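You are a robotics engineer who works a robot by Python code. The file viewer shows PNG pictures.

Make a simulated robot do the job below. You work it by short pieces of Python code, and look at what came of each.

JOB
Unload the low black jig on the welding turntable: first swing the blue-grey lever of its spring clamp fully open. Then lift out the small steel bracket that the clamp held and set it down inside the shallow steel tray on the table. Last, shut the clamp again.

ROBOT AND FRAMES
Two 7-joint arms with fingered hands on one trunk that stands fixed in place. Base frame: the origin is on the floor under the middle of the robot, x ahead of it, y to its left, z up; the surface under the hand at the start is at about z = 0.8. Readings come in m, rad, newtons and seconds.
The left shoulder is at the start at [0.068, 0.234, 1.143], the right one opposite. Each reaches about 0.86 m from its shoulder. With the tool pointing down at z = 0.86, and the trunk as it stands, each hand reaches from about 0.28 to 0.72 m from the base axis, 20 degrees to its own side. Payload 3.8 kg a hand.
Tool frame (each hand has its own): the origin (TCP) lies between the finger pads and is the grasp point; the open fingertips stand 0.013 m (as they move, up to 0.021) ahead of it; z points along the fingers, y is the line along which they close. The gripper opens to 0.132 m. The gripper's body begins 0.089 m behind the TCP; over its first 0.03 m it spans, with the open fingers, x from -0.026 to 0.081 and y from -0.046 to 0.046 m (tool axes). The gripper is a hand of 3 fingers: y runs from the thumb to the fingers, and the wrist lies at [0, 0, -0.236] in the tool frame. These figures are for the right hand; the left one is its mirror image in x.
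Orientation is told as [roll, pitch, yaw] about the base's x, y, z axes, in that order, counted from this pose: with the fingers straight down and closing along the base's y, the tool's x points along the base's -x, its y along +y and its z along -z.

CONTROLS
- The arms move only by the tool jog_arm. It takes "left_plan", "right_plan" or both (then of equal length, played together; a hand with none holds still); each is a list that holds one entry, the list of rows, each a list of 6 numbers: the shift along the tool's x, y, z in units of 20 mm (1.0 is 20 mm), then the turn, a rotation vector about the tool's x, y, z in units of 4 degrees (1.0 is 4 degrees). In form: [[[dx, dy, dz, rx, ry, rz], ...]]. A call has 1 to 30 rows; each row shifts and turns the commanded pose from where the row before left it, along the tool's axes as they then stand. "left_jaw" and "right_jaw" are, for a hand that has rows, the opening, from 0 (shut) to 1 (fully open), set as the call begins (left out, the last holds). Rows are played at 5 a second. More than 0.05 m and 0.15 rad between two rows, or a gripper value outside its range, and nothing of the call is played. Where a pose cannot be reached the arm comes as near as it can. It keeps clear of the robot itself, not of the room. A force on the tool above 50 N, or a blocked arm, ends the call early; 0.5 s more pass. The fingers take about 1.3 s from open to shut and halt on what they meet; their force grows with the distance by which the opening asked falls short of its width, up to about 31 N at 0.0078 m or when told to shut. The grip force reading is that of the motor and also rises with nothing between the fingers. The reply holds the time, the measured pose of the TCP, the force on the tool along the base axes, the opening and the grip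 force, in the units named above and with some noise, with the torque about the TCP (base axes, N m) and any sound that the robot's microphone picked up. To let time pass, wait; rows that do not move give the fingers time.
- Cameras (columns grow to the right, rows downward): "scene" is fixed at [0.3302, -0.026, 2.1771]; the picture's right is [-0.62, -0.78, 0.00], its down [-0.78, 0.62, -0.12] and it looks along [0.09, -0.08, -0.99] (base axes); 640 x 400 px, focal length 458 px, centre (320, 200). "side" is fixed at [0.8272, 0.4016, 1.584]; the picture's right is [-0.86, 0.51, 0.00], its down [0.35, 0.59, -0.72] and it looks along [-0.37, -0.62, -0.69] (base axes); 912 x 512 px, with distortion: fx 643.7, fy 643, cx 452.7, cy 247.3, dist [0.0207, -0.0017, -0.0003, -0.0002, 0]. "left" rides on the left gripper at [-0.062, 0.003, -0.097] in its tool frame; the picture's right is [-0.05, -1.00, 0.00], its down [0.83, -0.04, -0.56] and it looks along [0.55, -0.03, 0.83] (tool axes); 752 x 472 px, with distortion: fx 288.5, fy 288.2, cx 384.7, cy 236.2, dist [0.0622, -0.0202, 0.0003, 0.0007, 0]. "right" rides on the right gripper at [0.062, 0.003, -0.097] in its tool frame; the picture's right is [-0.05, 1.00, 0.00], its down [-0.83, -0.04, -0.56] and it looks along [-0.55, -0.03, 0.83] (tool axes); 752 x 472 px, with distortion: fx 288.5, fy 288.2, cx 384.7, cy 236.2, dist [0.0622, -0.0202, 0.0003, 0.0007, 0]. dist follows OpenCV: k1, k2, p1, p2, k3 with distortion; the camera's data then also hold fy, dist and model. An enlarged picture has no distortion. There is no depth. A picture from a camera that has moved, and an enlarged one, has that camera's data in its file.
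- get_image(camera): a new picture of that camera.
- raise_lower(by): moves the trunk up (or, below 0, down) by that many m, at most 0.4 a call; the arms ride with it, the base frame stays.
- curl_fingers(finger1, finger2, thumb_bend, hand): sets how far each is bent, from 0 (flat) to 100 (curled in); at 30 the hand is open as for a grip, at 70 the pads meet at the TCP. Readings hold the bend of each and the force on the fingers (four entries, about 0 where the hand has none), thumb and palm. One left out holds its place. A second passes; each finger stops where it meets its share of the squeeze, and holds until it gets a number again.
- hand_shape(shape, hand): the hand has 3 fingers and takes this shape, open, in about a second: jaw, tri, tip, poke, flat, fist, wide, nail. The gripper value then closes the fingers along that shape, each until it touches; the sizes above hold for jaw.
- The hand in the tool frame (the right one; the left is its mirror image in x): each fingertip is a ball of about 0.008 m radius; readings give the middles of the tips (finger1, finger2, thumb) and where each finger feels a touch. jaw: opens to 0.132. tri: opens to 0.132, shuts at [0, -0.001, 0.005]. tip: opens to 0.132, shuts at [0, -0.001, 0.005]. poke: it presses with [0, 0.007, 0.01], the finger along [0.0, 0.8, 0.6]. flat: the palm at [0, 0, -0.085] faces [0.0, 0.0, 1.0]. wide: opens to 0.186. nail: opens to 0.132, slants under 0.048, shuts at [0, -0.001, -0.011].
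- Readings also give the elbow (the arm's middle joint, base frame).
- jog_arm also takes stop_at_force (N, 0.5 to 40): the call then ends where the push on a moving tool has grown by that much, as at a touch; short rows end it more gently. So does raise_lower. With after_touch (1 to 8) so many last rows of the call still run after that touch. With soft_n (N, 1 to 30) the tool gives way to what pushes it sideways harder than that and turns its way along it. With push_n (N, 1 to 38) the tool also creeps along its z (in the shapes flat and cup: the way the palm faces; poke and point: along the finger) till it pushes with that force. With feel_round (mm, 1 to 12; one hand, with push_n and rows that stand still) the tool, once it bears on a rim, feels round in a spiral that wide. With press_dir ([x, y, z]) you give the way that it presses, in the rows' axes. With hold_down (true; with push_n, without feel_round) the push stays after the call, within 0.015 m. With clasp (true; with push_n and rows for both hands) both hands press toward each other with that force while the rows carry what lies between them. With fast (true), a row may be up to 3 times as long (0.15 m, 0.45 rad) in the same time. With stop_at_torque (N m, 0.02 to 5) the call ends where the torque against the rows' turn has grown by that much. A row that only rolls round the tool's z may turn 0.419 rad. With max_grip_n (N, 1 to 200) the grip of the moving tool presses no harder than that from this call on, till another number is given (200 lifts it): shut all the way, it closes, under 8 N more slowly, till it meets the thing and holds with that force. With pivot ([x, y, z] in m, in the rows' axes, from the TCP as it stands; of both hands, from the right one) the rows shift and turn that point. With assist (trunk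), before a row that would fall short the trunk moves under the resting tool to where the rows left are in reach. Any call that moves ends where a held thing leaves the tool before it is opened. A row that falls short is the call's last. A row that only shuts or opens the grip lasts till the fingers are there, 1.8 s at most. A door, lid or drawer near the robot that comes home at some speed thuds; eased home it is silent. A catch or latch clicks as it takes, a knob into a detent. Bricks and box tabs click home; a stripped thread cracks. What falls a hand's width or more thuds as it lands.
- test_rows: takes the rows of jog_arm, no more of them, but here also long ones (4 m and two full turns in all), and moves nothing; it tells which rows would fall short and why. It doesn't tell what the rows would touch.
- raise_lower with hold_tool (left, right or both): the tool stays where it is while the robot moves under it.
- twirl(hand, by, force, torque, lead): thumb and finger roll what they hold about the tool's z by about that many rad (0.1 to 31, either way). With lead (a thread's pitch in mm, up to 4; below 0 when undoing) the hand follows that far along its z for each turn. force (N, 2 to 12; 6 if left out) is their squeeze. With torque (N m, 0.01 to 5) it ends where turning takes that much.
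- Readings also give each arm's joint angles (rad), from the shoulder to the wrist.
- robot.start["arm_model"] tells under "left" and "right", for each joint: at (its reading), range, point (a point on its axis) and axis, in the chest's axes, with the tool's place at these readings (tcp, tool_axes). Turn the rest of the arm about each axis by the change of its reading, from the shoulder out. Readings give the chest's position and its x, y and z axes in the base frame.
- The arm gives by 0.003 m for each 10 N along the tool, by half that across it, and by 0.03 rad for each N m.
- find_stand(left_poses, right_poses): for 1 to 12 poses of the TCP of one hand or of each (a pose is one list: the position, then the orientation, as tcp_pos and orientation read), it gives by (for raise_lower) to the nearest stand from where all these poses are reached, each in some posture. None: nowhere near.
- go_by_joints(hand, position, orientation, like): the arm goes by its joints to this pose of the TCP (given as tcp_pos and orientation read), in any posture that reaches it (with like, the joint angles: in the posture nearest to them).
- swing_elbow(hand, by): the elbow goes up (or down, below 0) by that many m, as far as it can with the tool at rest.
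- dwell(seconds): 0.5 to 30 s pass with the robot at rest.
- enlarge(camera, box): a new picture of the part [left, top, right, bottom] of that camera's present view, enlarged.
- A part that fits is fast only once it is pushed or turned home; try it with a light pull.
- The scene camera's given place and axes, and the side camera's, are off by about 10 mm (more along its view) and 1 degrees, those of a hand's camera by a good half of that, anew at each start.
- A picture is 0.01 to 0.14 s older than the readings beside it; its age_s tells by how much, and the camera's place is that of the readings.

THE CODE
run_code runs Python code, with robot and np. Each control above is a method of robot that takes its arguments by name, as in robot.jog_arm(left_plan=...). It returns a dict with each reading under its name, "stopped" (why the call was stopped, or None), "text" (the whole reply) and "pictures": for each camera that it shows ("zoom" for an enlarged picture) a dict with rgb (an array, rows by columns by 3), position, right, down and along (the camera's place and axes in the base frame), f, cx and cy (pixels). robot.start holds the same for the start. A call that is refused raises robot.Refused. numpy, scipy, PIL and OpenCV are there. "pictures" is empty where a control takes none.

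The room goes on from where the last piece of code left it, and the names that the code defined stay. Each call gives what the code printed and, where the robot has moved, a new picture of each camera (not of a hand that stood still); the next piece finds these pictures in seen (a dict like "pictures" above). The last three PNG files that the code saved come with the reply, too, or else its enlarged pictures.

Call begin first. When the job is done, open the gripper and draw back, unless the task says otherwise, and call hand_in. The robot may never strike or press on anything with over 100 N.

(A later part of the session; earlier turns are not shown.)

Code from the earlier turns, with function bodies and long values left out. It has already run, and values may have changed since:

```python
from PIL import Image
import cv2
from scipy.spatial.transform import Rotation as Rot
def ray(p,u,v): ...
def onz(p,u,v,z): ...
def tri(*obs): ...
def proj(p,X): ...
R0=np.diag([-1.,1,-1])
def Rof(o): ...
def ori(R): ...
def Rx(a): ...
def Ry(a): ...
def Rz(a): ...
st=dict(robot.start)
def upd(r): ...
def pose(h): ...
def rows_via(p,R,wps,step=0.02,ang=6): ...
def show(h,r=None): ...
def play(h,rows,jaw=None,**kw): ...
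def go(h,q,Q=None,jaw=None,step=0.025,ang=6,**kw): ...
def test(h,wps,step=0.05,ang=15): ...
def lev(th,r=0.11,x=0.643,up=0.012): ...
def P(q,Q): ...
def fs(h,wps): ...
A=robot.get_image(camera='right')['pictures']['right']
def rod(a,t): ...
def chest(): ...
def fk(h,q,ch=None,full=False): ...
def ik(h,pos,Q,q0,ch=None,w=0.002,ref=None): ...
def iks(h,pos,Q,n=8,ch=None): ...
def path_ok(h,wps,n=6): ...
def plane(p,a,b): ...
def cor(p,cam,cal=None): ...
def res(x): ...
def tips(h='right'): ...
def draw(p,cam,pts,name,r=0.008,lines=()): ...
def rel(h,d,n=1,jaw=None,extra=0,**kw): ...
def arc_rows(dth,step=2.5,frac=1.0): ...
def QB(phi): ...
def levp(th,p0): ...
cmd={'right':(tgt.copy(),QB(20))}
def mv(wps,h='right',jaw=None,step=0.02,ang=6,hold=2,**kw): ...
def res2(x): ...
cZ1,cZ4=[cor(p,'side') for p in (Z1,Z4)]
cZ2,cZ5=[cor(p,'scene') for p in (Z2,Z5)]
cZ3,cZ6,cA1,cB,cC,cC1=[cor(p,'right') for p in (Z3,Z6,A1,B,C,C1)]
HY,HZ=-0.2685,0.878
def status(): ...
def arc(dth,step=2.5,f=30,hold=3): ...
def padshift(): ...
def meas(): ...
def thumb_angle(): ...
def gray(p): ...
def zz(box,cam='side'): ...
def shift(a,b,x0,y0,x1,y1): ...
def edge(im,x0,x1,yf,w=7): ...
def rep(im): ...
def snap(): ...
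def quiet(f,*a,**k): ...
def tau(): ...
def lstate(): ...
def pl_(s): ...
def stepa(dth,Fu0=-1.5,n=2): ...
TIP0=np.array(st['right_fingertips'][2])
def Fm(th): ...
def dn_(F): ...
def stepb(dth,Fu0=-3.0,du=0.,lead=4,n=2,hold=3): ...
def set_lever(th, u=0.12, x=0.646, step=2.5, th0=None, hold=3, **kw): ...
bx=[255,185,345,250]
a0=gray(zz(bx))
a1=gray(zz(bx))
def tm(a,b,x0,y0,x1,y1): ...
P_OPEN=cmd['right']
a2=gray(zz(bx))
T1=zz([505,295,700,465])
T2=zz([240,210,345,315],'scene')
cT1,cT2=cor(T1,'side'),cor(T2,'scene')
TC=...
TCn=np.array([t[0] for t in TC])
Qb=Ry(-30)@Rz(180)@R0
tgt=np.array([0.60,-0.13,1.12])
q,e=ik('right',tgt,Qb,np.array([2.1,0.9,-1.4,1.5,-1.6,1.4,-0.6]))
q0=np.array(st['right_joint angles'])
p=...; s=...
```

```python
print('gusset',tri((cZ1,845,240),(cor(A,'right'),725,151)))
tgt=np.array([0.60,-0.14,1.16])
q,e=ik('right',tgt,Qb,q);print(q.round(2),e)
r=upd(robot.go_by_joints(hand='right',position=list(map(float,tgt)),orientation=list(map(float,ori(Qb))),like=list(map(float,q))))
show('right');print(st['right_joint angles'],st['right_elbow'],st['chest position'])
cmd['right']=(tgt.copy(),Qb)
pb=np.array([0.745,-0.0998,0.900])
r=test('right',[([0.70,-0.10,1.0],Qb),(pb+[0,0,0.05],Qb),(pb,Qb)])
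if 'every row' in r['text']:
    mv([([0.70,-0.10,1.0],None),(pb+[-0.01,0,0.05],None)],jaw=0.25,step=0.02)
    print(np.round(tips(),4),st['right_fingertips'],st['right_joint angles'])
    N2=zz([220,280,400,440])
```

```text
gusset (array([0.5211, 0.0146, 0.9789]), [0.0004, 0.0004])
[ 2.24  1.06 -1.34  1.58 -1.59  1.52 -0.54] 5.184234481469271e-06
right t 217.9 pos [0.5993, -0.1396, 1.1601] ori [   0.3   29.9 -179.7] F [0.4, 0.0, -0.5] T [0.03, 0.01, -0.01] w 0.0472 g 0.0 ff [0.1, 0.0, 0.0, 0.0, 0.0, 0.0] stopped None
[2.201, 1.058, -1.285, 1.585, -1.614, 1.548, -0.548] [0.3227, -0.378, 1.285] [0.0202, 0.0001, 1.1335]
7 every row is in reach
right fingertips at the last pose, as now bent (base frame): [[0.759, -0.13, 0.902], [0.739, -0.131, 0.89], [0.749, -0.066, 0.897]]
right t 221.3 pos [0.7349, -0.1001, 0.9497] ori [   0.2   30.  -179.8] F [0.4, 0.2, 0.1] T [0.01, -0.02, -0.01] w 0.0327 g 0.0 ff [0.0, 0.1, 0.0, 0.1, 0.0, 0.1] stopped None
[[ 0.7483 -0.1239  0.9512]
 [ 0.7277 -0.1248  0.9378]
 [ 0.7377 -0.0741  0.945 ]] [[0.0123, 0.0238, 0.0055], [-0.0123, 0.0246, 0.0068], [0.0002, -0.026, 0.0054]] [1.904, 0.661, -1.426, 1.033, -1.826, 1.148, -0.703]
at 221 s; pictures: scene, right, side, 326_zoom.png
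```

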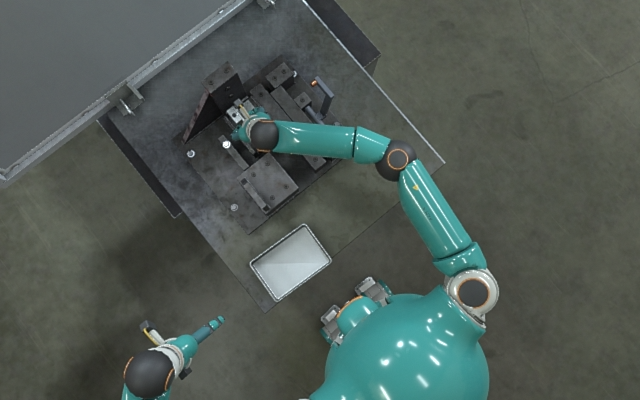

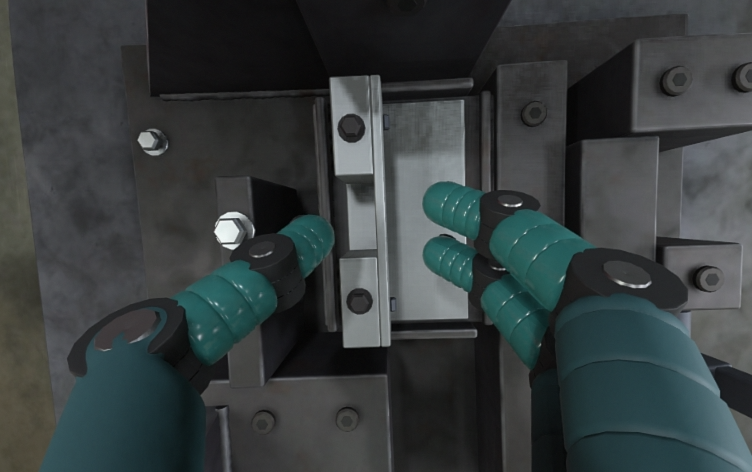

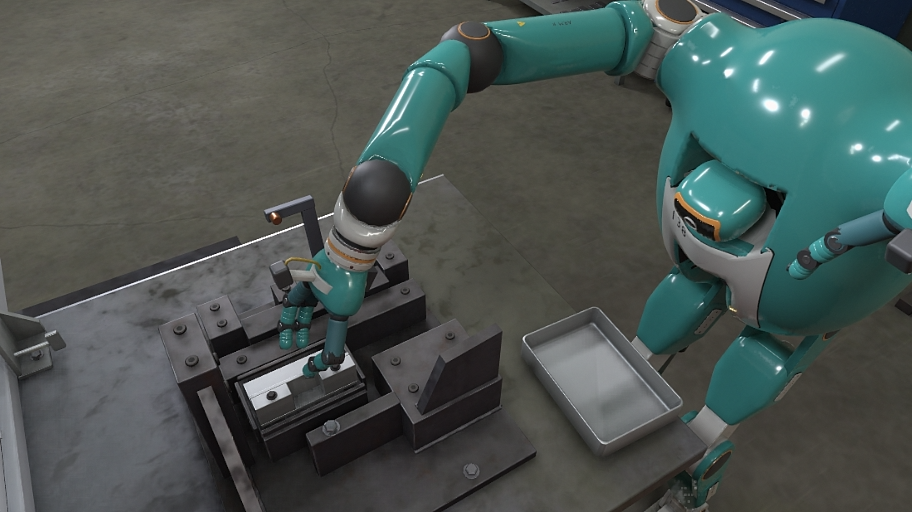

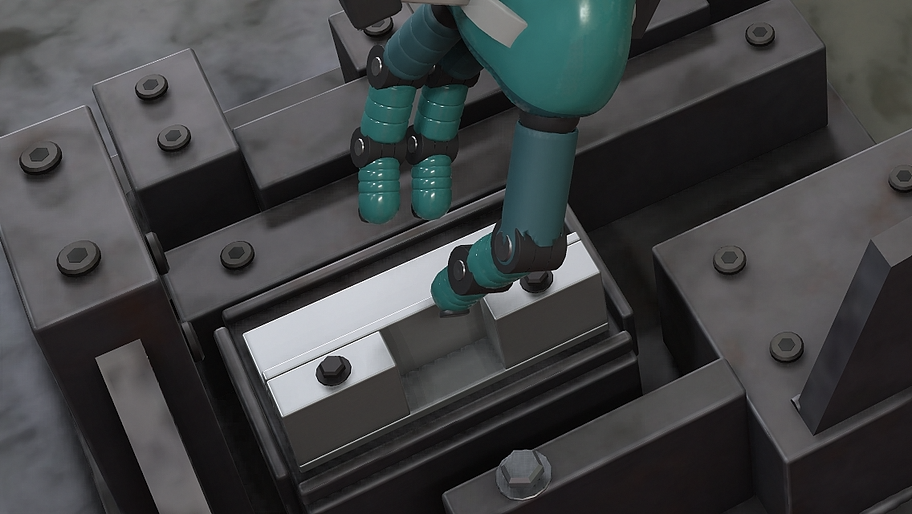

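```python
N=seen['right']; cN=cor(N,'right')
for n,uv in dict(gap_far=(337,177),gap_near=(341,258),web_far=(380,76),web_near=(390,346),blk_far=(331,77),blk_near=(344,347)).items(): print(n,onz(cN,*uv,0.912).round(4))
r=mv([([0.7445,-0.0998,0.935],None),([0.7445,-0.0998,0.900],None)],step=0.005,stop_at_force=4)
print(np.round(tips(),4))
N2=zz([235,310,375,430])
```

```text
gap_far [ 0.7656 -0.0804  0.912 ]
gap_near [ 0.7262 -0.0804  0.912 ]
web_far [ 0.8106 -0.1029  0.912 ]
web_near [ 0.6814 -0.1029  0.912 ]
blk_far [ 0.8111 -0.0802  0.912 ]
blk_near [ 0.6815 -0.0799  0.912 ]
right t 224.0 pos [0.7452, -0.1001, 0.9011] ori [   0.2   30.  -179.9] F [0.0, 0.0, 0.2] T [0.03, -0.01, 0.04] w 0.0327 g 0.1 ff [0.1, 0.0, 0.0, 0.1, 0.0, 0.0] stopped None
[[ 0.7586 -0.1239  0.9026]
 [ 0.7379 -0.1247  0.8892]
 [ 0.7481 -0.0741  0.8964]]
at 224 s; pictures: scene, right, side, 329_zoom.png
```

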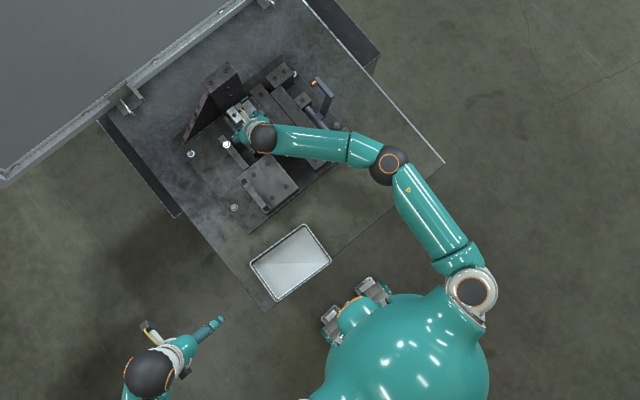

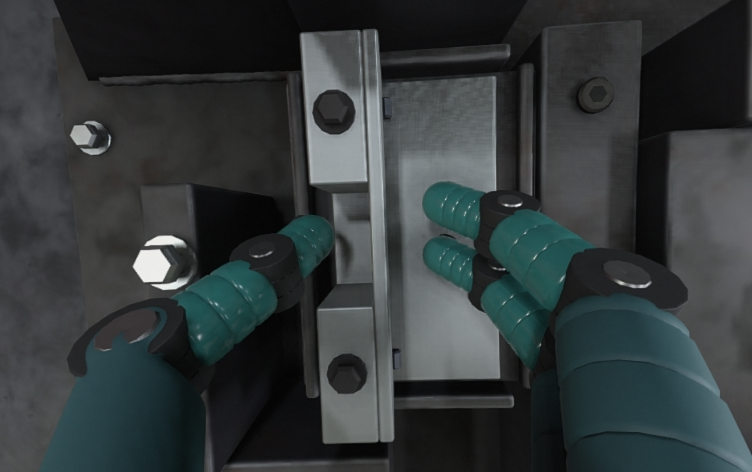

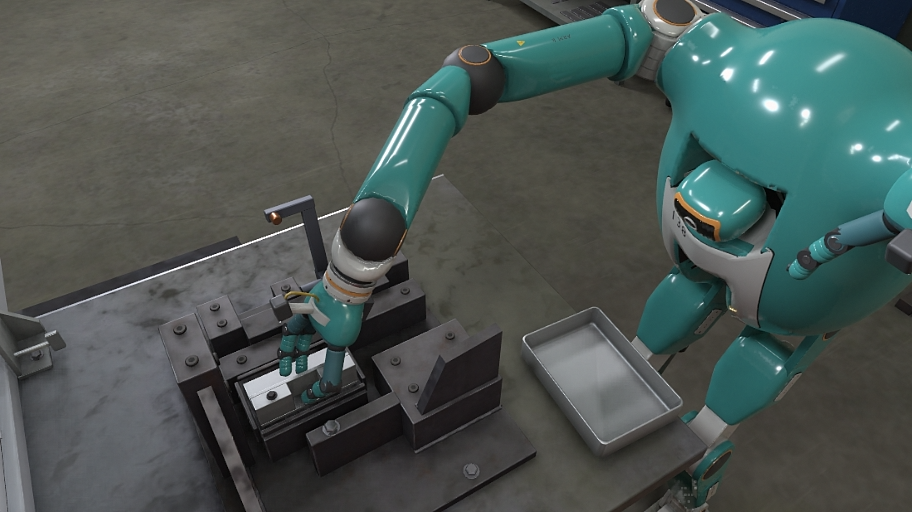

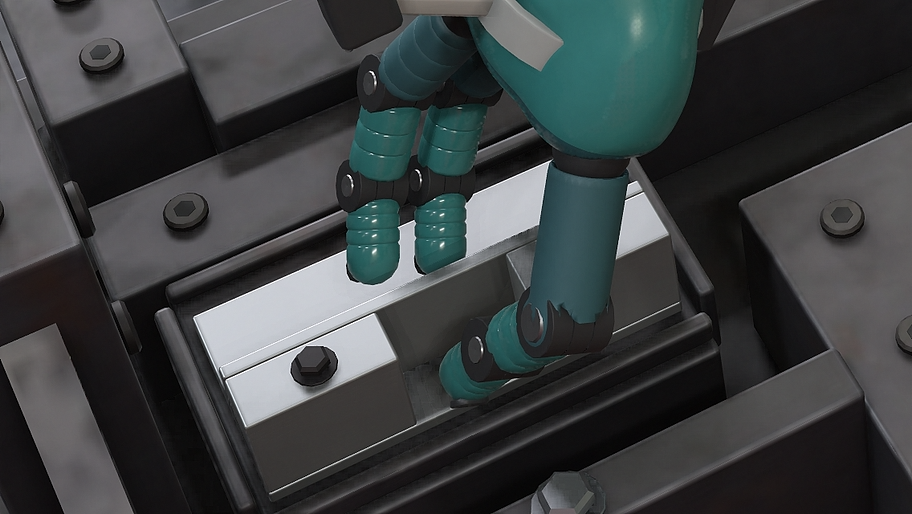

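```python
mv([([0.743,-0.1002,0.8995],None)],step=0.002)
r=play('right',[[0]*6]*8,jaw=0.0); print(np.round(tips(),4),st.get('right_touch'),st.get('right_mean force'))
PG=pose('right')
for dz in (0.006,0.008,0.008):
    r=mv([(cmd['right'][0]+[0,0,dz],None)],step=0.003,hold=3,stop_at_force=20); print(st.get('right_mean force'),st.get('right_touch'))
    if r['stopped']: break
N2=zz([225,295,385,430])
```

```text
right t 224.7 pos [0.7437, -0.0998, 0.9007] ori [   0.2   30.  -179.8] F [0.6, -0.2, -0.3] T [-0.01, 0.02, 0.0] w 0.0327 g 0.0 ff [0.1, 0.1, 0.1, 0.0, 0.0, 0.0] stopped None
right t 227.5 pos [0.7439, -0.0994, 0.8994] ori [   0.3   29.9 -179.8] F [1.2, -0.9, 0.4] T [-0.08, -0.04, -0.05] w 0.0013 g 30.5 ff [15.5, 14.8, 0.1, 0.1, 28.8, 0.0] stopped None
[[ 0.7568 -0.1065  0.9013]
 [ 0.7361 -0.107   0.8884]
 [ 0.7457 -0.0922  0.8968]] [[0.0117, 0.0028, 0.0059], [-0.0119, 0.0027, 0.0049], [0.0008, -0.0015, 0.0015]] [0.53, -0.71, 0.21]
right t 228.7 pos [0.7442, -0.1002, 0.9047] ori [   0.2   29.9 -179.9] F [0.2, 0.2, -5.9] T [-0.01, 0.01, -0.02] w 0.0013 g 31.5 ff [14.5, 14.3, 0.0, 0.0, 28.4, 0.0] stopped None
[-0.14, -0.09, -5.89] [[0.0114, 0.0017, 0.0042], [-0.0126, 0.0036, 0.0046], [-0.0003, -0.0014, 0.0027]]
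right t 230.2 pos [0.7433, -0.1, 0.9135] ori [   0.2   29.9 -180. ] F [0.9, -0.1, -6.5] T [0.0, 0.01, 0.02] w 0.0013 g 31.2 ff [14.5, 14.3, 0.0, 0.0, 28.5, 0.0] stopped None
[-0.03, -0.16, -6.07] [[0.0108, 0.0014, 0.005], [-0.0116, 0.0033, 0.0045], [-0.0002, -0.0018, 0.0024]]
right t 231.8 pos [0.7425, -0.0998, 0.9208] ori [   0.2   29.9 -180. ] F [-0.2, 0.9, -6.6] T [0.0, 0.0, 0.01] w 0.0013 g 30.8 ff [14.5, 14.1, 0.0, 0.0, 28.3, 0.0] stopped None
[-0.28, -0.2, -6.21] [[0.0113, 0.0027, 0.0058], [-0.0123, 0.0031, 0.004], [0.0002, -0.0016, 0.0033]]
at 232 s; pictures: scene, right, side, 336_zoom.png
```

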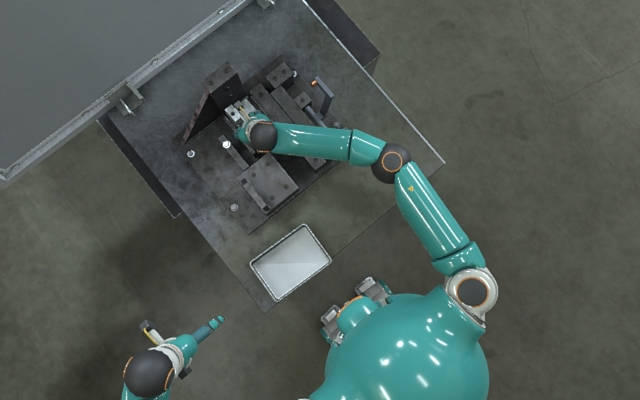

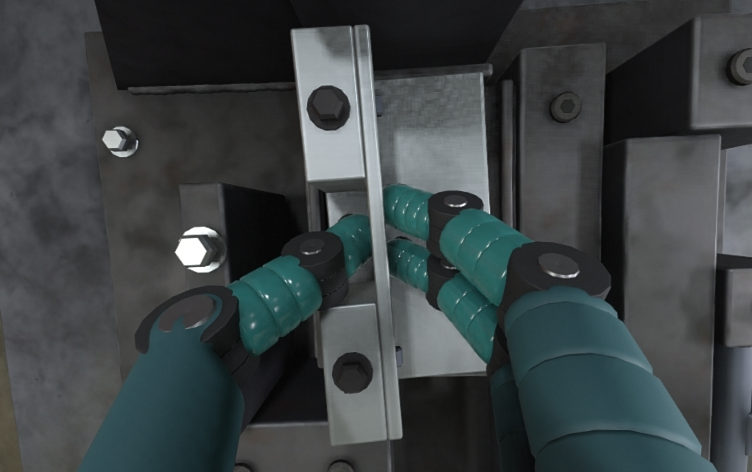

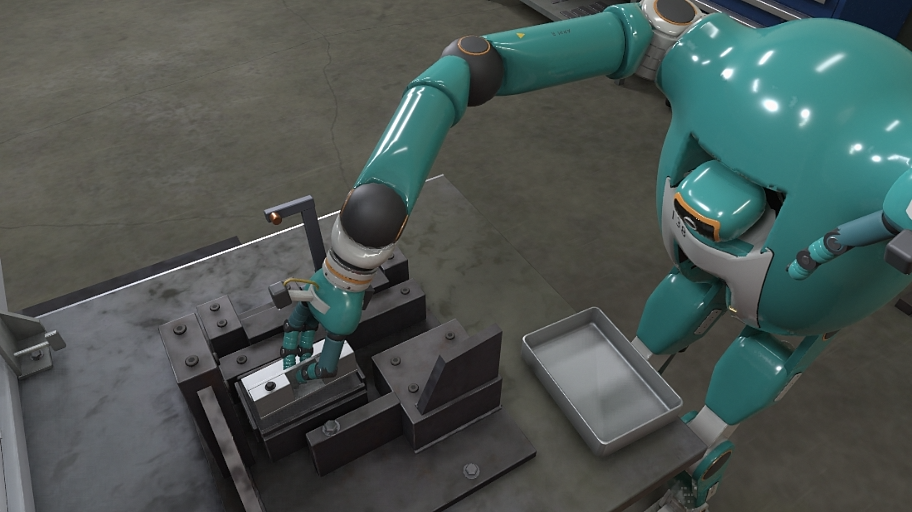

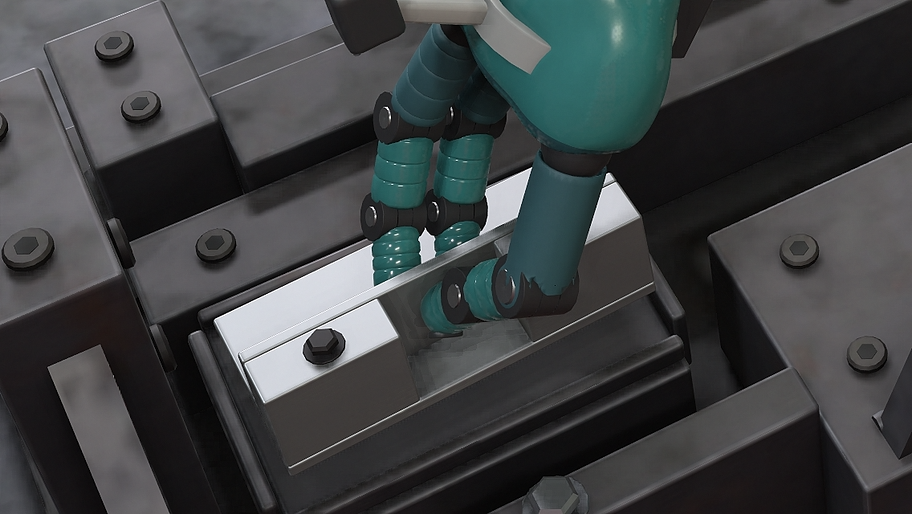

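```python
Qt=Rz(87)@Qb
wps=[([0.738,-0.102,0.97],Qb),([0.66,-0.115,1.04],Qb),([0.54,-0.115,1.05],Rz(30)@Qb),([0.41,-0.06,1.03],Rz(70)@Qb),([0.355,0.05,0.97],Qt),([0.355,0.05,0.91],Qt)]
r=test('right',wps+[([0.355,0.05,0.83],Qt)])
if 'every row' in r['text']:
    r=mv(wps[:2],step=0.010,ang=3); print(st.get('right_mean force'))
    if not r['stopped']: r=mv(wps[2:],step=0.012,ang=3); print(st.get('right_mean force'),st['right_joint angles'],st['right_elbow'])
    N2=zz([490,250,710,465])
```

```text
17 every row is in reach
right fingertips at the last pose, as now bent (base frame): [[0.364, 0.062, 0.832], [0.363, 0.041, 0.82], [0.348, 0.052, 0.828]]
right t 235.5 pos [0.6595, -0.116, 1.0403] ori [   0.2   29.9 -180. ] F [0.8, 0.3, -5.6] T [-0.04, -0.01, 0.02] w 0.0014 g 31.0 ff [14.5, 13.9, 0.1, 0.0, 27.9, 0.1] stopped None
[-0.09, -0.1, -6.1]
right t 244.9 pos [0.3552, 0.0485, 0.9103] ori [  0.2  30.  -93. ] F [-0.3, -0.1, -5.5] T [-0.03, -0.01, 0.0] w 0.0014 g 31.0 ff [15.4, 13.7, 0.1, 0.0, 28.9, 0.1] stopped None
[-0.04, 0.08, -6.4] [1.777, 0.888, -1.365, 2.225, -1.738, 0.951, -1.314] [0.362, -0.3629, 1.1511]
at 245 s; pictures: scene, right, side, 342_zoom.png
```

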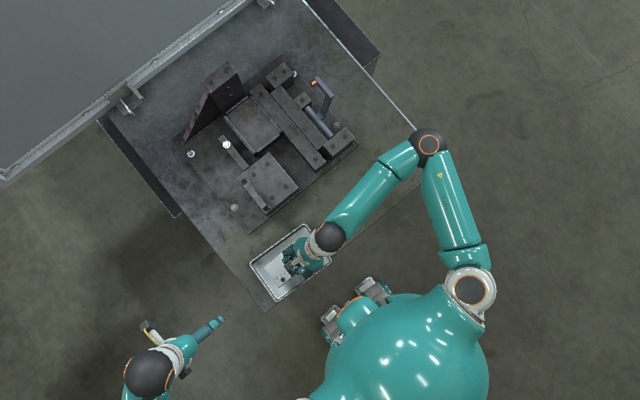

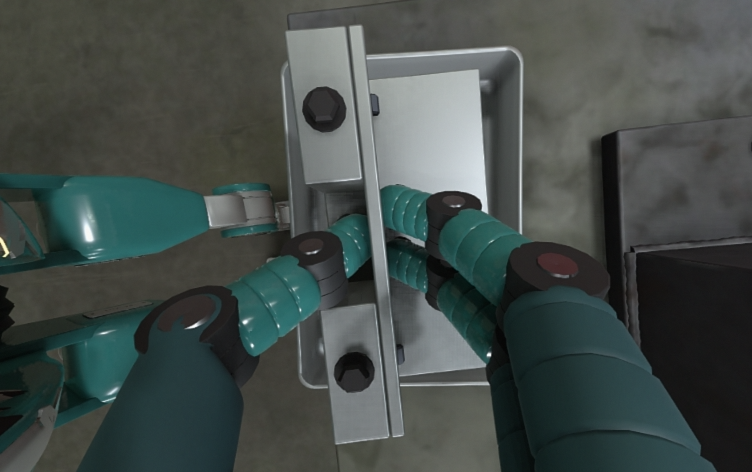

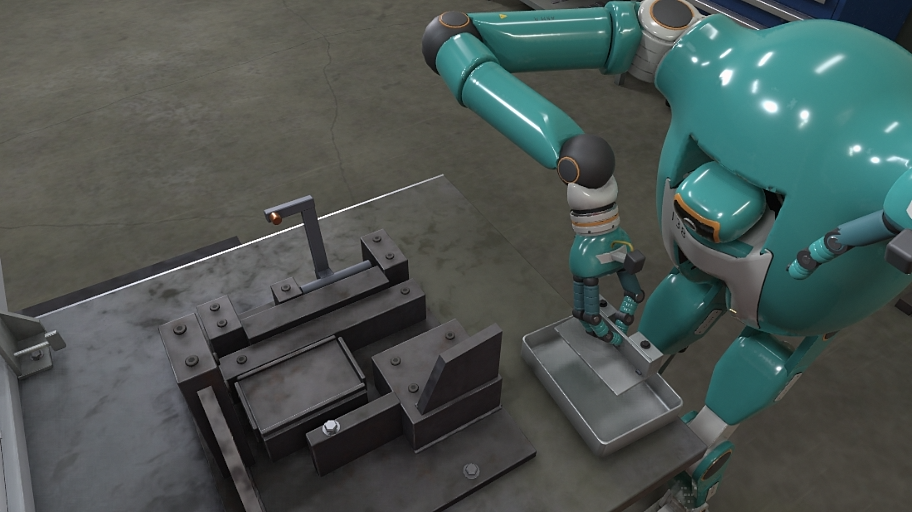

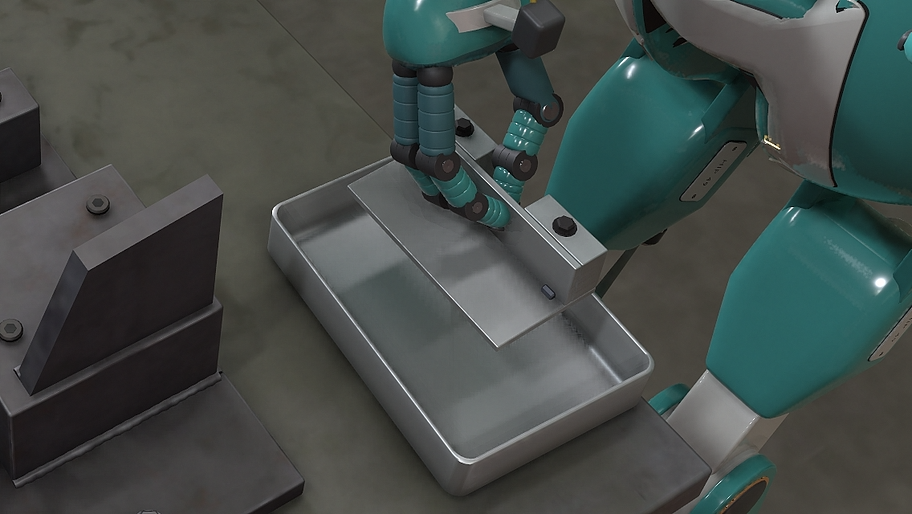

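```python
O=seen['right']; cO=cor(O,'right')
print('tray corners in hand view',[onz(cO,*uv,0.84).round(3) for uv in ((521,47),(300,388))])
r=mv([([0.357,0.050,0.85],None)],step=0.006,stop_at_force=4); print(st.get('right_mean force'))
for i in range(14):
    if r['stopped'] and i==0: break
    r=quiet(mv,[(cmd['right'][0]+[0,0,-0.003],None)],step=0.0015,hold=3)
    F=st.get('right_mean force',st['right_ft_force']); print(st['right_tcp_pos'],F,st['right_ft_torque'],r['stopped'])
    if F[2]>-0.3 or r['stopped']: break
N2=zz([505,285,700,465])
```

```text
tray corners in hand view [array([0.442, 0.146, 0.84 ]), array([ 0.294, -0.043,  0.84 ])]
right t 248.1 pos [0.3577, 0.0489, 0.8505] ori [  0.1  30.  -93. ] F [0.2, 0.0, -5.8] T [0.0, 0.0, 0.01] w 0.0014 g 30.2 ff [15.4, 13.7, 0.0, 0.0, 28.8, 0.0] stopped None
[0.07, -0.33, -5.94]
[0.3573, 0.0493, 0.8467] [0.11, -0.04, -5.92] [-0.01, -0.01, 0.0] None
[0.3563, 0.0511, 0.8454] [0.17, -0.19, -6.46] [-0.03, -0.04, -0.03] None
[0.3572, 0.0507, 0.8419] [-0.25, 0.15, -6.26] [-0.02, -0.02, 0.04] None
[0.357, 0.0505, 0.8382] [-0.21, 0.16, -6.39] [0.03, 0.02, 0.01] None
[0.3573, 0.0503, 0.8367] [0.03, 0.35, -6.31] [0.0, -0.01, 0.0] None
[0.3572, 0.0502, 0.8319] [0.07, -0.12, -4.13] [0.0, -0.04, 0.02] None
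[0.357, 0.0501, 0.8315] [1.24, 1.1, 2.12] [-0.02, -0.05, -0.03] None
at 256 s; pictures: scene, right, side, 352_zoom.png
```

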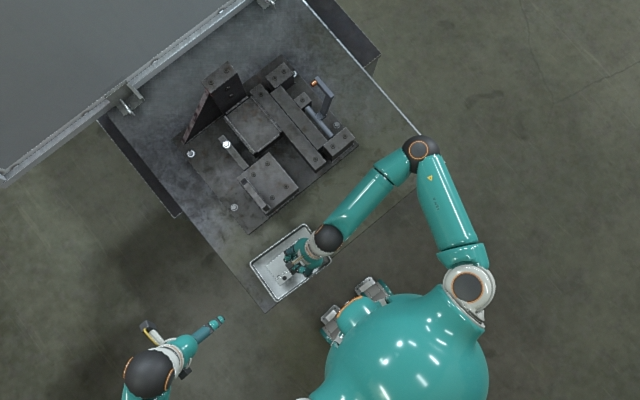

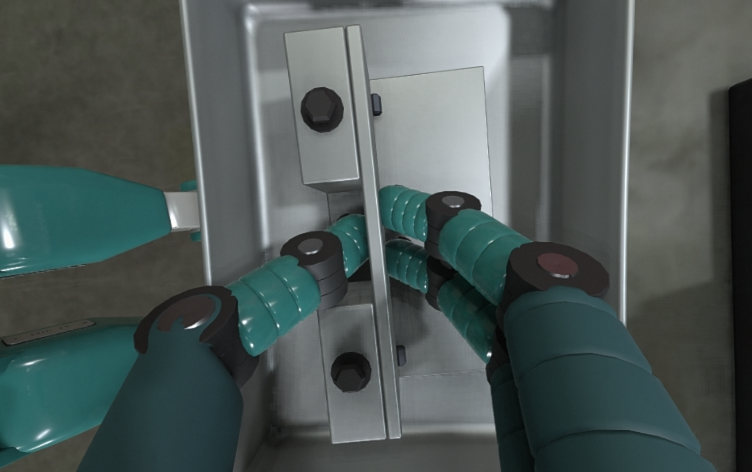

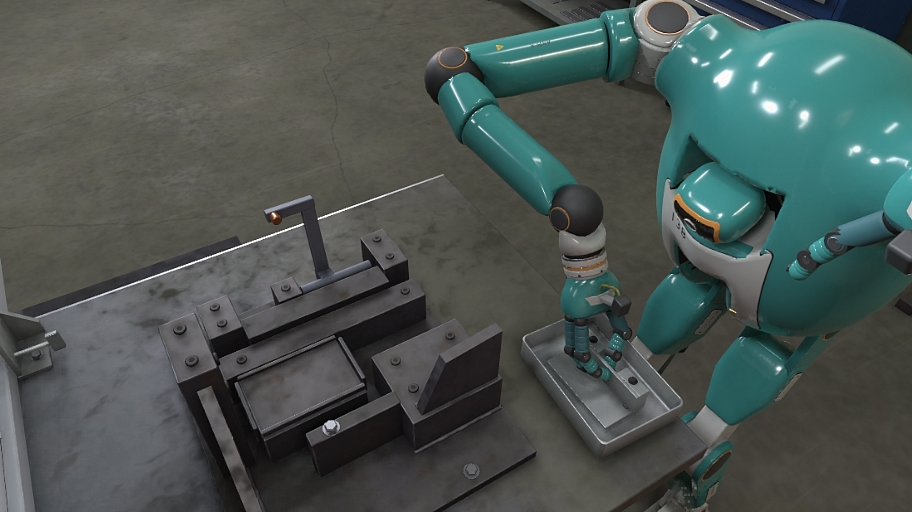

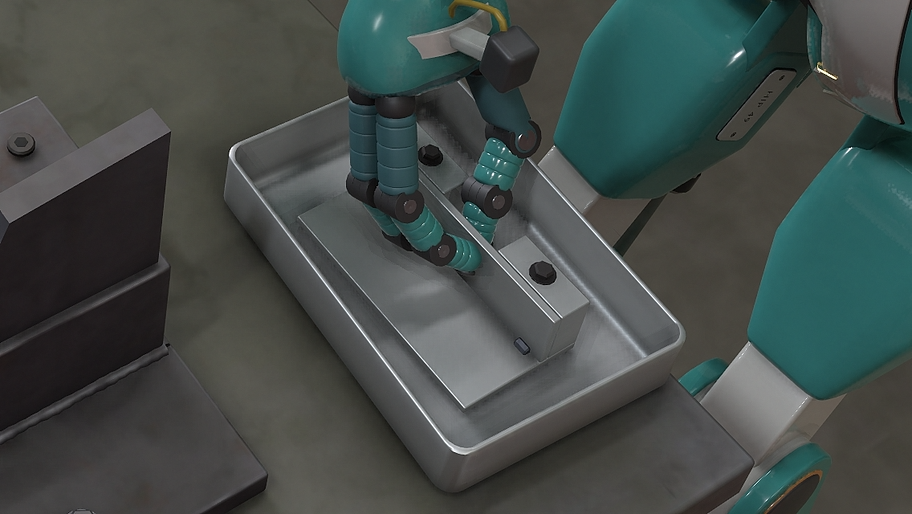

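```python
p,R=cmd['right']; ax=np.array([np.cos(np.radians(87)),np.sin(np.radians(87)),0]); piv=np.array([0.338,0.05,0.803])
wps=[]
for a in (1.5,3,4.5,5.5):
    M=Rot.from_rotvec(ax*np.radians(a)).as_matrix(); wps.append((piv+M@(p-piv),M@R))
r=mv(wps,hold=3,stop_at_force=8); print(st.get('right_mean force'))
Image.fromarray(zz([505,285,700,465])['rgb']).save('a.png')
r=play('right',[[0]*6]*5,jaw=0.22); print([l for l in r['text'].split('\n') if 'heard' in l])
r=mv([(cmd['right'][0]+[0,-0.008,0.05],None),(cmd['right'][0]+[0.02,-0.04,0.15],Qt)],step=0.008,stop_at_force=5)
Image.fromarray(zz([505,285,700,465])['rgb']).save('b.png')
```

```text
right t 257.4 pos [0.3585, 0.0499, 0.8326] ori [ -6.3  30.1 -96.1] F [-1.3, 1.3, 6.7] T [-0.09, -0.09, 0.09] w 0.0025 g 30.6 ff [13.6, 16.8, 0.0, 0.1, 31.8, 0.0] stopped None
[-1.16, 2.39, 6.74]
right t 260.2 pos [0.3593, 0.0488, 0.8326] ori [ -6.3  30.1 -96.1] F [0.3, 0.4, -0.6] T [-0.01, -0.01, -0.01] w 0.0288 g 0.1 ff [0.0, 0.0, 0.0, 0.1, 0.0, 0.1] stopped None
[]
right t 267.1 pos [0.3806, 0.0085, 0.977] ori [ -0.2  29.8 -93. ] F [0.3, 0.3, 0.6] T [0.01, 0.01, 0.0] w 0.0288 g 0.0 ff [0.1, 0.0, 0.0, 0.0, 0.1, 0.0] stopped None
at 267 s; pictures: scene, right, side, a.png, b.png
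```

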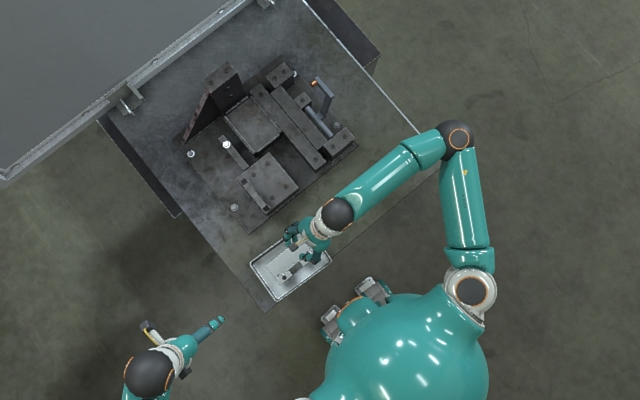

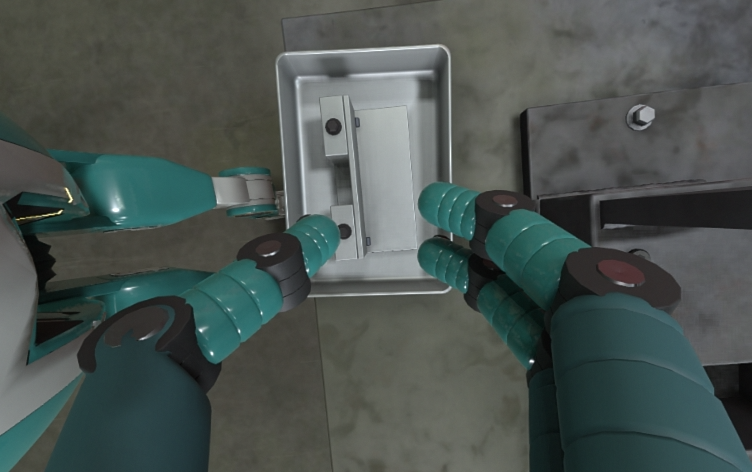

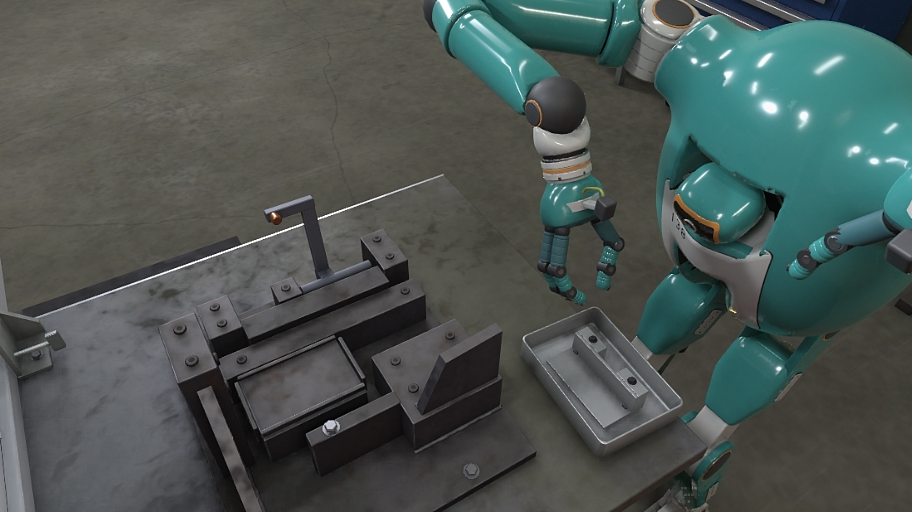

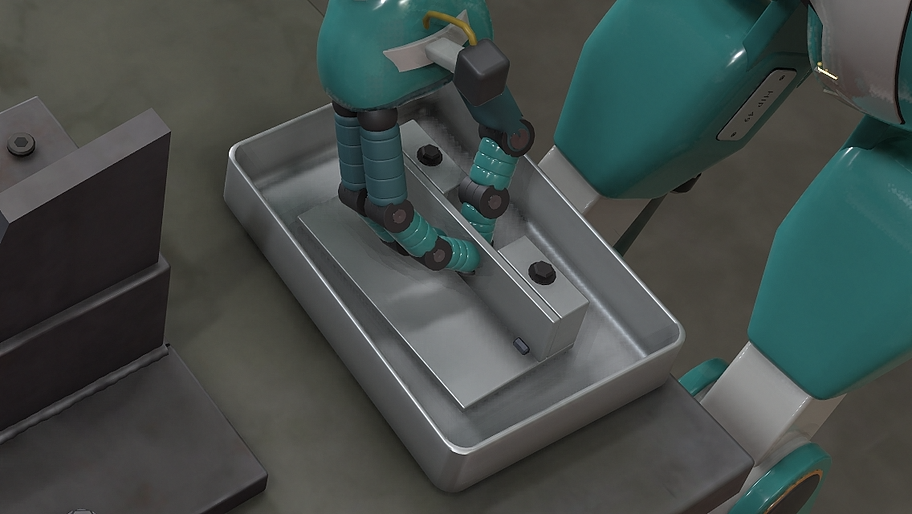

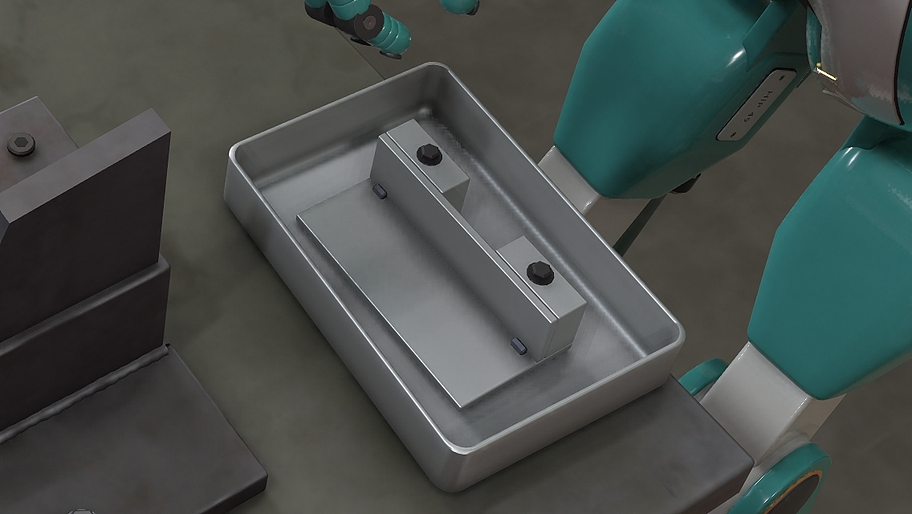

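```python
wps=[([0.43,-0.06,1.08],Rz(70)@Qb),([0.54,-0.115,1.13],Rz(30)@Qb),([0.60,-0.14,1.16],Qb)]
r=test('right',wps)
r=mv(wps,step=0.025,ang=6,jaw=0.36)
tgt=np.array([0.56,-0.32,1.15]); QO=P_OPEN[1]
q,e=ik('right',tgt,QO,np.array([0.45,1.3,-0.1,2.0,0.15,-0.16,2.56]));print(q.round(2),e,st['right_joint angles'])
q0=np.array(st['right_joint angles']); zs=[]
for s in np.linspace(0,1,9):
    p,Q,pts=fk('right',q0+(q-q0)*s,full=True);zs.append(p[2]);print(p.round(3),Q[:,2].round(2),pts[3].round(2))
if min(zs)>1.08 and e<0.002:
    r=upd(robot.go_by_joints(hand='right',position=list(map(float,tgt)),orientation=list(map(float,ori(QO))),like=list(map(float,q))))
    show('right');print(st['right_joint angles'],st['right_elbow'],st['chest position'])
    cmd['right']=(tgt.copy(),QO)
    def lev_pose(a,u=0.122,x=0.646):
        R2=Rx(a)@QB(20); return np.array([x,HY,HZ])+Rx(a)@np.array([0,u,0.0082])-R2@TIP0,R2
    r=test('right',[(lev_pose(100)[0]+[-0.06,0,0],lev_pose(100)[1])]+[lev_pose(a) for a in range(100,-1,-10)])
```

```text
8 every row is in reach
right fingertips at the last pose, as now bent (base frame): [[0.612, -0.163, 1.161], [0.591, -0.163, 1.15], [0.601, -0.117, 1.157]]
right t 271.2 pos [0.6006, -0.1415, 1.1613] ori [1.000e-01 2.990e+01 1.799e+02] F [0.0, -0.7, 0.5] T [-0.01, 0.05, -0.01] w 0.0467 g 0.1 ff [0.1, 0.0, 0.0, 0.0, 0.1, 0.0] stopped None
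[ 0.25  1.41  0.27  2.21  0.43 -0.38  2.76] 2.4429224859235204e-05 [2.279, 1.072, -1.375, 1.581, -1.566, 1.506, -0.545]
[ 0.601 -0.141  1.16 ] [ 0.5  -0.   -0.87] [ 0.32 -0.38  1.29]
[ 0.562 -0.07   1.112] [ 0.29  0.42 -0.86] [ 0.33 -0.41  1.24]
[ 0.524 -0.027  1.118] [ 0.13  0.76 -0.64] [ 0.32 -0.43  1.18]
[ 0.507 -0.023  1.157] [ 0.09  0.95 -0.31] [ 0.3  -0.46  1.14]
[ 0.513 -0.057  1.199] [0.2  0.98 0.02] [ 0.27 -0.49  1.1 ]
[ 0.534 -0.118  1.226] [0.4  0.89 0.24] [ 0.23 -0.51  1.07]
[ 0.555 -0.191  1.226] [0.62 0.71 0.32] [ 0.18 -0.53  1.06]
[ 0.566 -0.262  1.199] [0.82 0.52 0.25] [ 0.14 -0.55  1.06]
[ 0.56 -0.32  1.15] [0.94 0.34 0.05] [ 0.09 -0.56  1.07]
right t 276.8 pos [0.5615, -0.3196, 1.1499] ori [-110.    81.2   89.7] F [-0.3, -0.9, 0.2] T [0.01, 0.02, 0.01] w 0.0467 g 0.0 ff [0.0, 0.0, 0.1, 0.0, 0.0, 0.1] stopped None
[0.382, 2.117, -0.311, 2.22, 2.304, 0.62, 1.342] [0.103, -0.5225, 1.2781] [0.0227, 0.0004, 1.1301]
16 right hand would fall short: row 13, 14, 15, 16 (row 13: joint 3, 5 at its end (1 is at the shoulder); short by 0.017 m and 0.14 rad; another posture of the arm reaches the last pose; with assist the robot looks for a place from which the rows are in reach)
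right fingertips at the last pose, as now bent (base frame): [[0.663, -0.134, 0.936], [0.662, -0.158, 0.937], [0.639, -0.146, 0.876]]
at 277 s; pictures: scene, right, side
```

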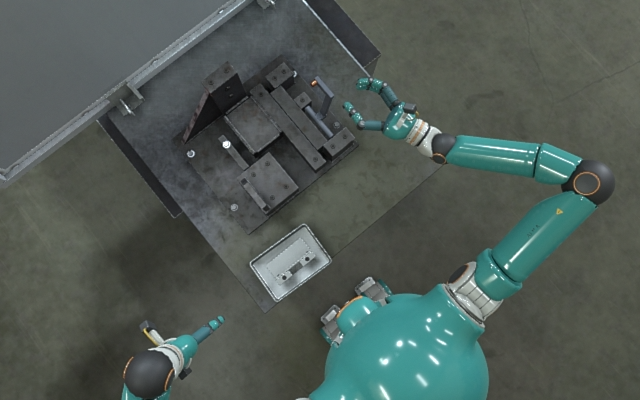

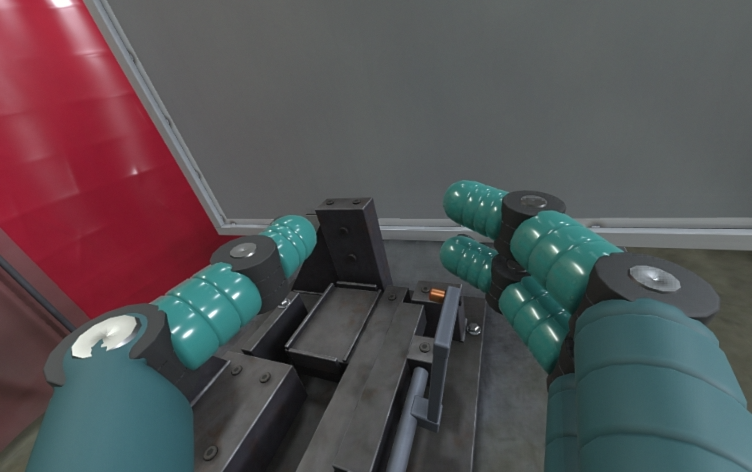

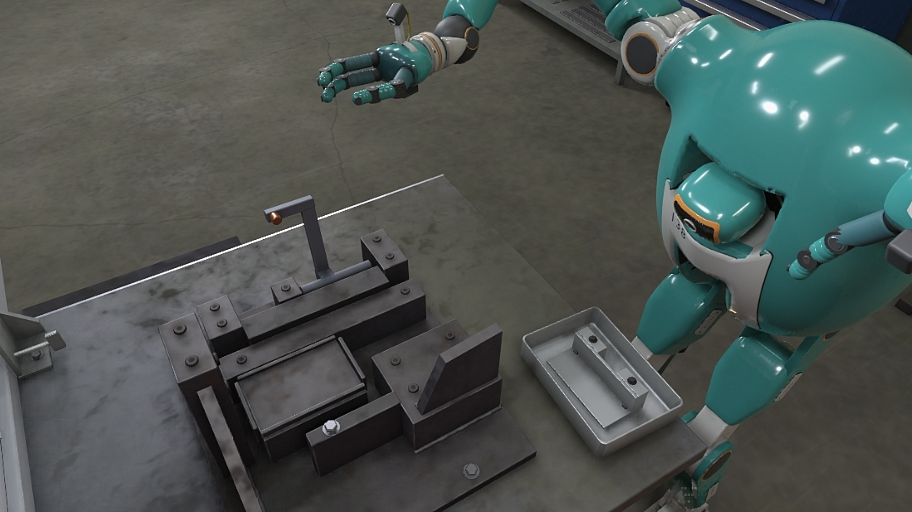

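```python
tgt=np.array([0.58,-0.24,1.16]); Q1=Rx(30)@QB(20)
q,e=ik('right',tgt,Q1,np.array([1.2,1.3,-0.7,2.3,0.4,-1.1,1.8]));print(q.round(2),e)
q0=np.array(st['right_joint angles']); zs=[]
for s in np.linspace(0,1,9):
    p,Q,pts=fk('right',q0+(q-q0)*s,full=True);zs.append(p[2]);print(p.round(3),Q[:,2].round(2),pts[3].round(2))
if min(zs)>1.09 and e<0.002:
    r=upd(robot.go_by_joints(hand='right',position=list(map(float,tgt)),orientation=list(map(float,ori(Q1))),like=list(map(float,q))))
    show('right');print(st['right_joint angles'],st['right_elbow'],st['chest position'])
    cmd['right']=(tgt.copy(),Q1)
    pre=(lev_pose(100)[0]+[-0.06,0,0],lev_pose(100)[1])
    r=test('right',[(pre[0]+[0,0.02,0.07],Rx(70)@QB(20)),pre]+[lev_pose(a) for a in range(100,-1,-10)])
```

```text
[ 1.29  1.55 -0.56  2.28  0.76 -1.04  1.71] 2.183990114482812e-05
[ 0.561 -0.32   1.15 ] [0.94 0.33 0.05] [ 0.1  -0.52  1.28]
[ 0.546 -0.273  1.141] [ 0.87  0.5  -0.02] [ 0.1  -0.53  1.26]
[ 0.531 -0.239  1.127] [ 0.79  0.61 -0.11] [ 0.11 -0.54  1.24]
[ 0.521 -0.217  1.111] [ 0.73  0.65 -0.22] [ 0.11 -0.54  1.22]
[ 0.519 -0.207  1.097] [ 0.7   0.63 -0.32] [ 0.12 -0.55  1.21]
[ 0.527 -0.207  1.091] [ 0.72  0.56 -0.4 ] [ 0.14 -0.55  1.19]
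[ 0.543 -0.214  1.098] [ 0.78  0.46 -0.43] [ 0.16 -0.54  1.18]
[ 0.563 -0.226  1.121] [ 0.86  0.32 -0.39] [ 0.18 -0.54  1.17]
[ 0.58 -0.24  1.16] [ 0.94  0.17 -0.3 ] [ 0.2  -0.53  1.17]
right t 279.6 pos [0.5799, -0.2405, 1.1603] ori [ 69.9  30.  -90.1] F [-0.1, 0.3, -0.9] T [0.0, 0.02, 0.01] w 0.0467 g 0.1 ff [0.0, 0.1, 0.0, 0.1, 0.1, 0.0] stopped None
[1.356, 1.581, -0.663, 2.283, 0.745, -1.007, 1.745] [0.198, -0.5274, 1.1816] [0.0206, 0.0006, 1.1333]
17 every row is in reach
right fingertips at the last pose, as now bent (base frame): [[0.666, -0.134, 0.935], [0.665, -0.158, 0.936], [0.642, -0.146, 0.875]]
at 280 s; pictures: scene, right, side
```

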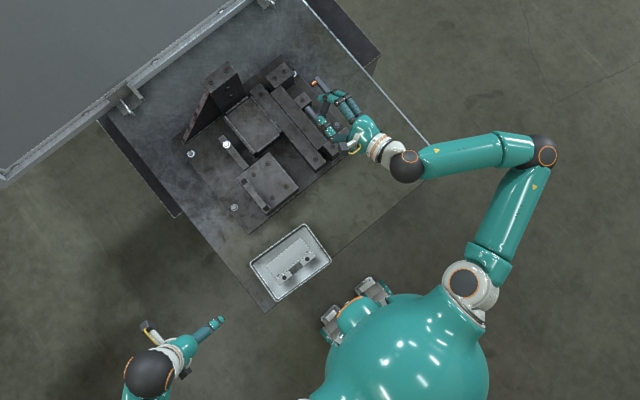

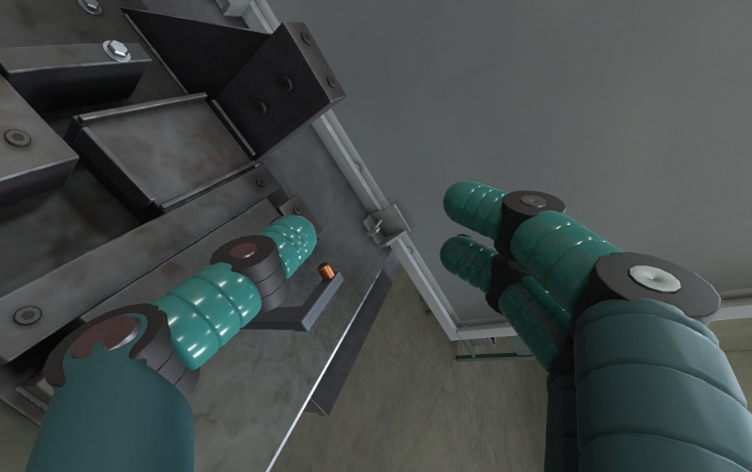

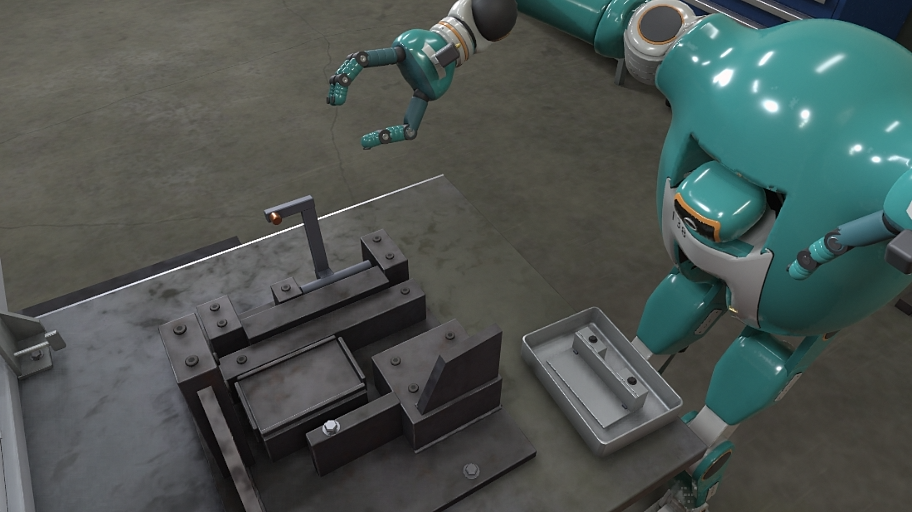

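```python
r=mv([(pre[0]+[0,0.02,0.07],Rx(70)@QB(20)),pre],step=0.015,ang=5); print(st['right_joint angles'],st['right_elbow'])
r=test('right',[lev_pose(a) for a in range(100,-1,-10)])
if 'every row' in r['text']:
    p,R=lev_pose(100); p=p+R[:,1]*(-0.003)
    r=mv([(p,R)],step=0.006,stop_at_force=3)
    if not r['stopped']:
        play('right',[[0]*6]*4,jaw=0.18); print(st['right_fingertips'],st.get('right_touch')); pl_(lstate())
K1=zz([250,170,400,290])
```

```text
right t 282.9 pos [0.5884, -0.3187, 0.9937] ori [-109.7   79.9   90.5] F [-0.1, 0.8, -0.6] T [0.0, 0.01, 0.0] w 0.0468 g 0.1 ff [0.0, 0.1, 0.0, 0.0, 0.0, 0.1] stopped None
[0.304, 1.019, -0.026, 2.007, 0.126, -0.159, 2.616] [0.09, -0.5091, 0.9475]
12 every row is in reach
right fingertips at the last pose, as now bent (base frame): [[0.667, -0.135, 0.935], [0.666, -0.159, 0.935], [0.643, -0.147, 0.874]]
right t 285.9 pos [0.6485, -0.3167, 0.9936] ori [-109.8   80.    90.4] F [0.8, 0.1, -0.4] T [0.0, -0.01, 0.0] w 0.0468 g 0.1 ff [0.1, 0.0, 0.0, 0.0, 0.0, 0.1] stopped None
right t 287.7 pos [0.6485, -0.3167, 0.9936] ori [-109.7   80.    90.4] F [0.5, 0.3, -0.5] T [0.02, -0.02, -0.02] w 0.0246 g 0.0 ff [0.0, 0.0, 0.0, 0.0, 0.0, 0.0] stopped None
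[[0.0116, 0.0202, 0.0049], [-0.0124, 0.0197, 0.0051], [-0.0001, -0.0208, 0.004]] None
th 99.2 roll 100.0 u 0.1220 x 0.6451 Fn 0.1 Fu 0.1 Fx -0.1 bend [63.0, 63.0, 62.0] touch None elb [0.148, -0.499, 0.951]
at 288 s; pictures: scene, right, side, 372_zoom.png
```

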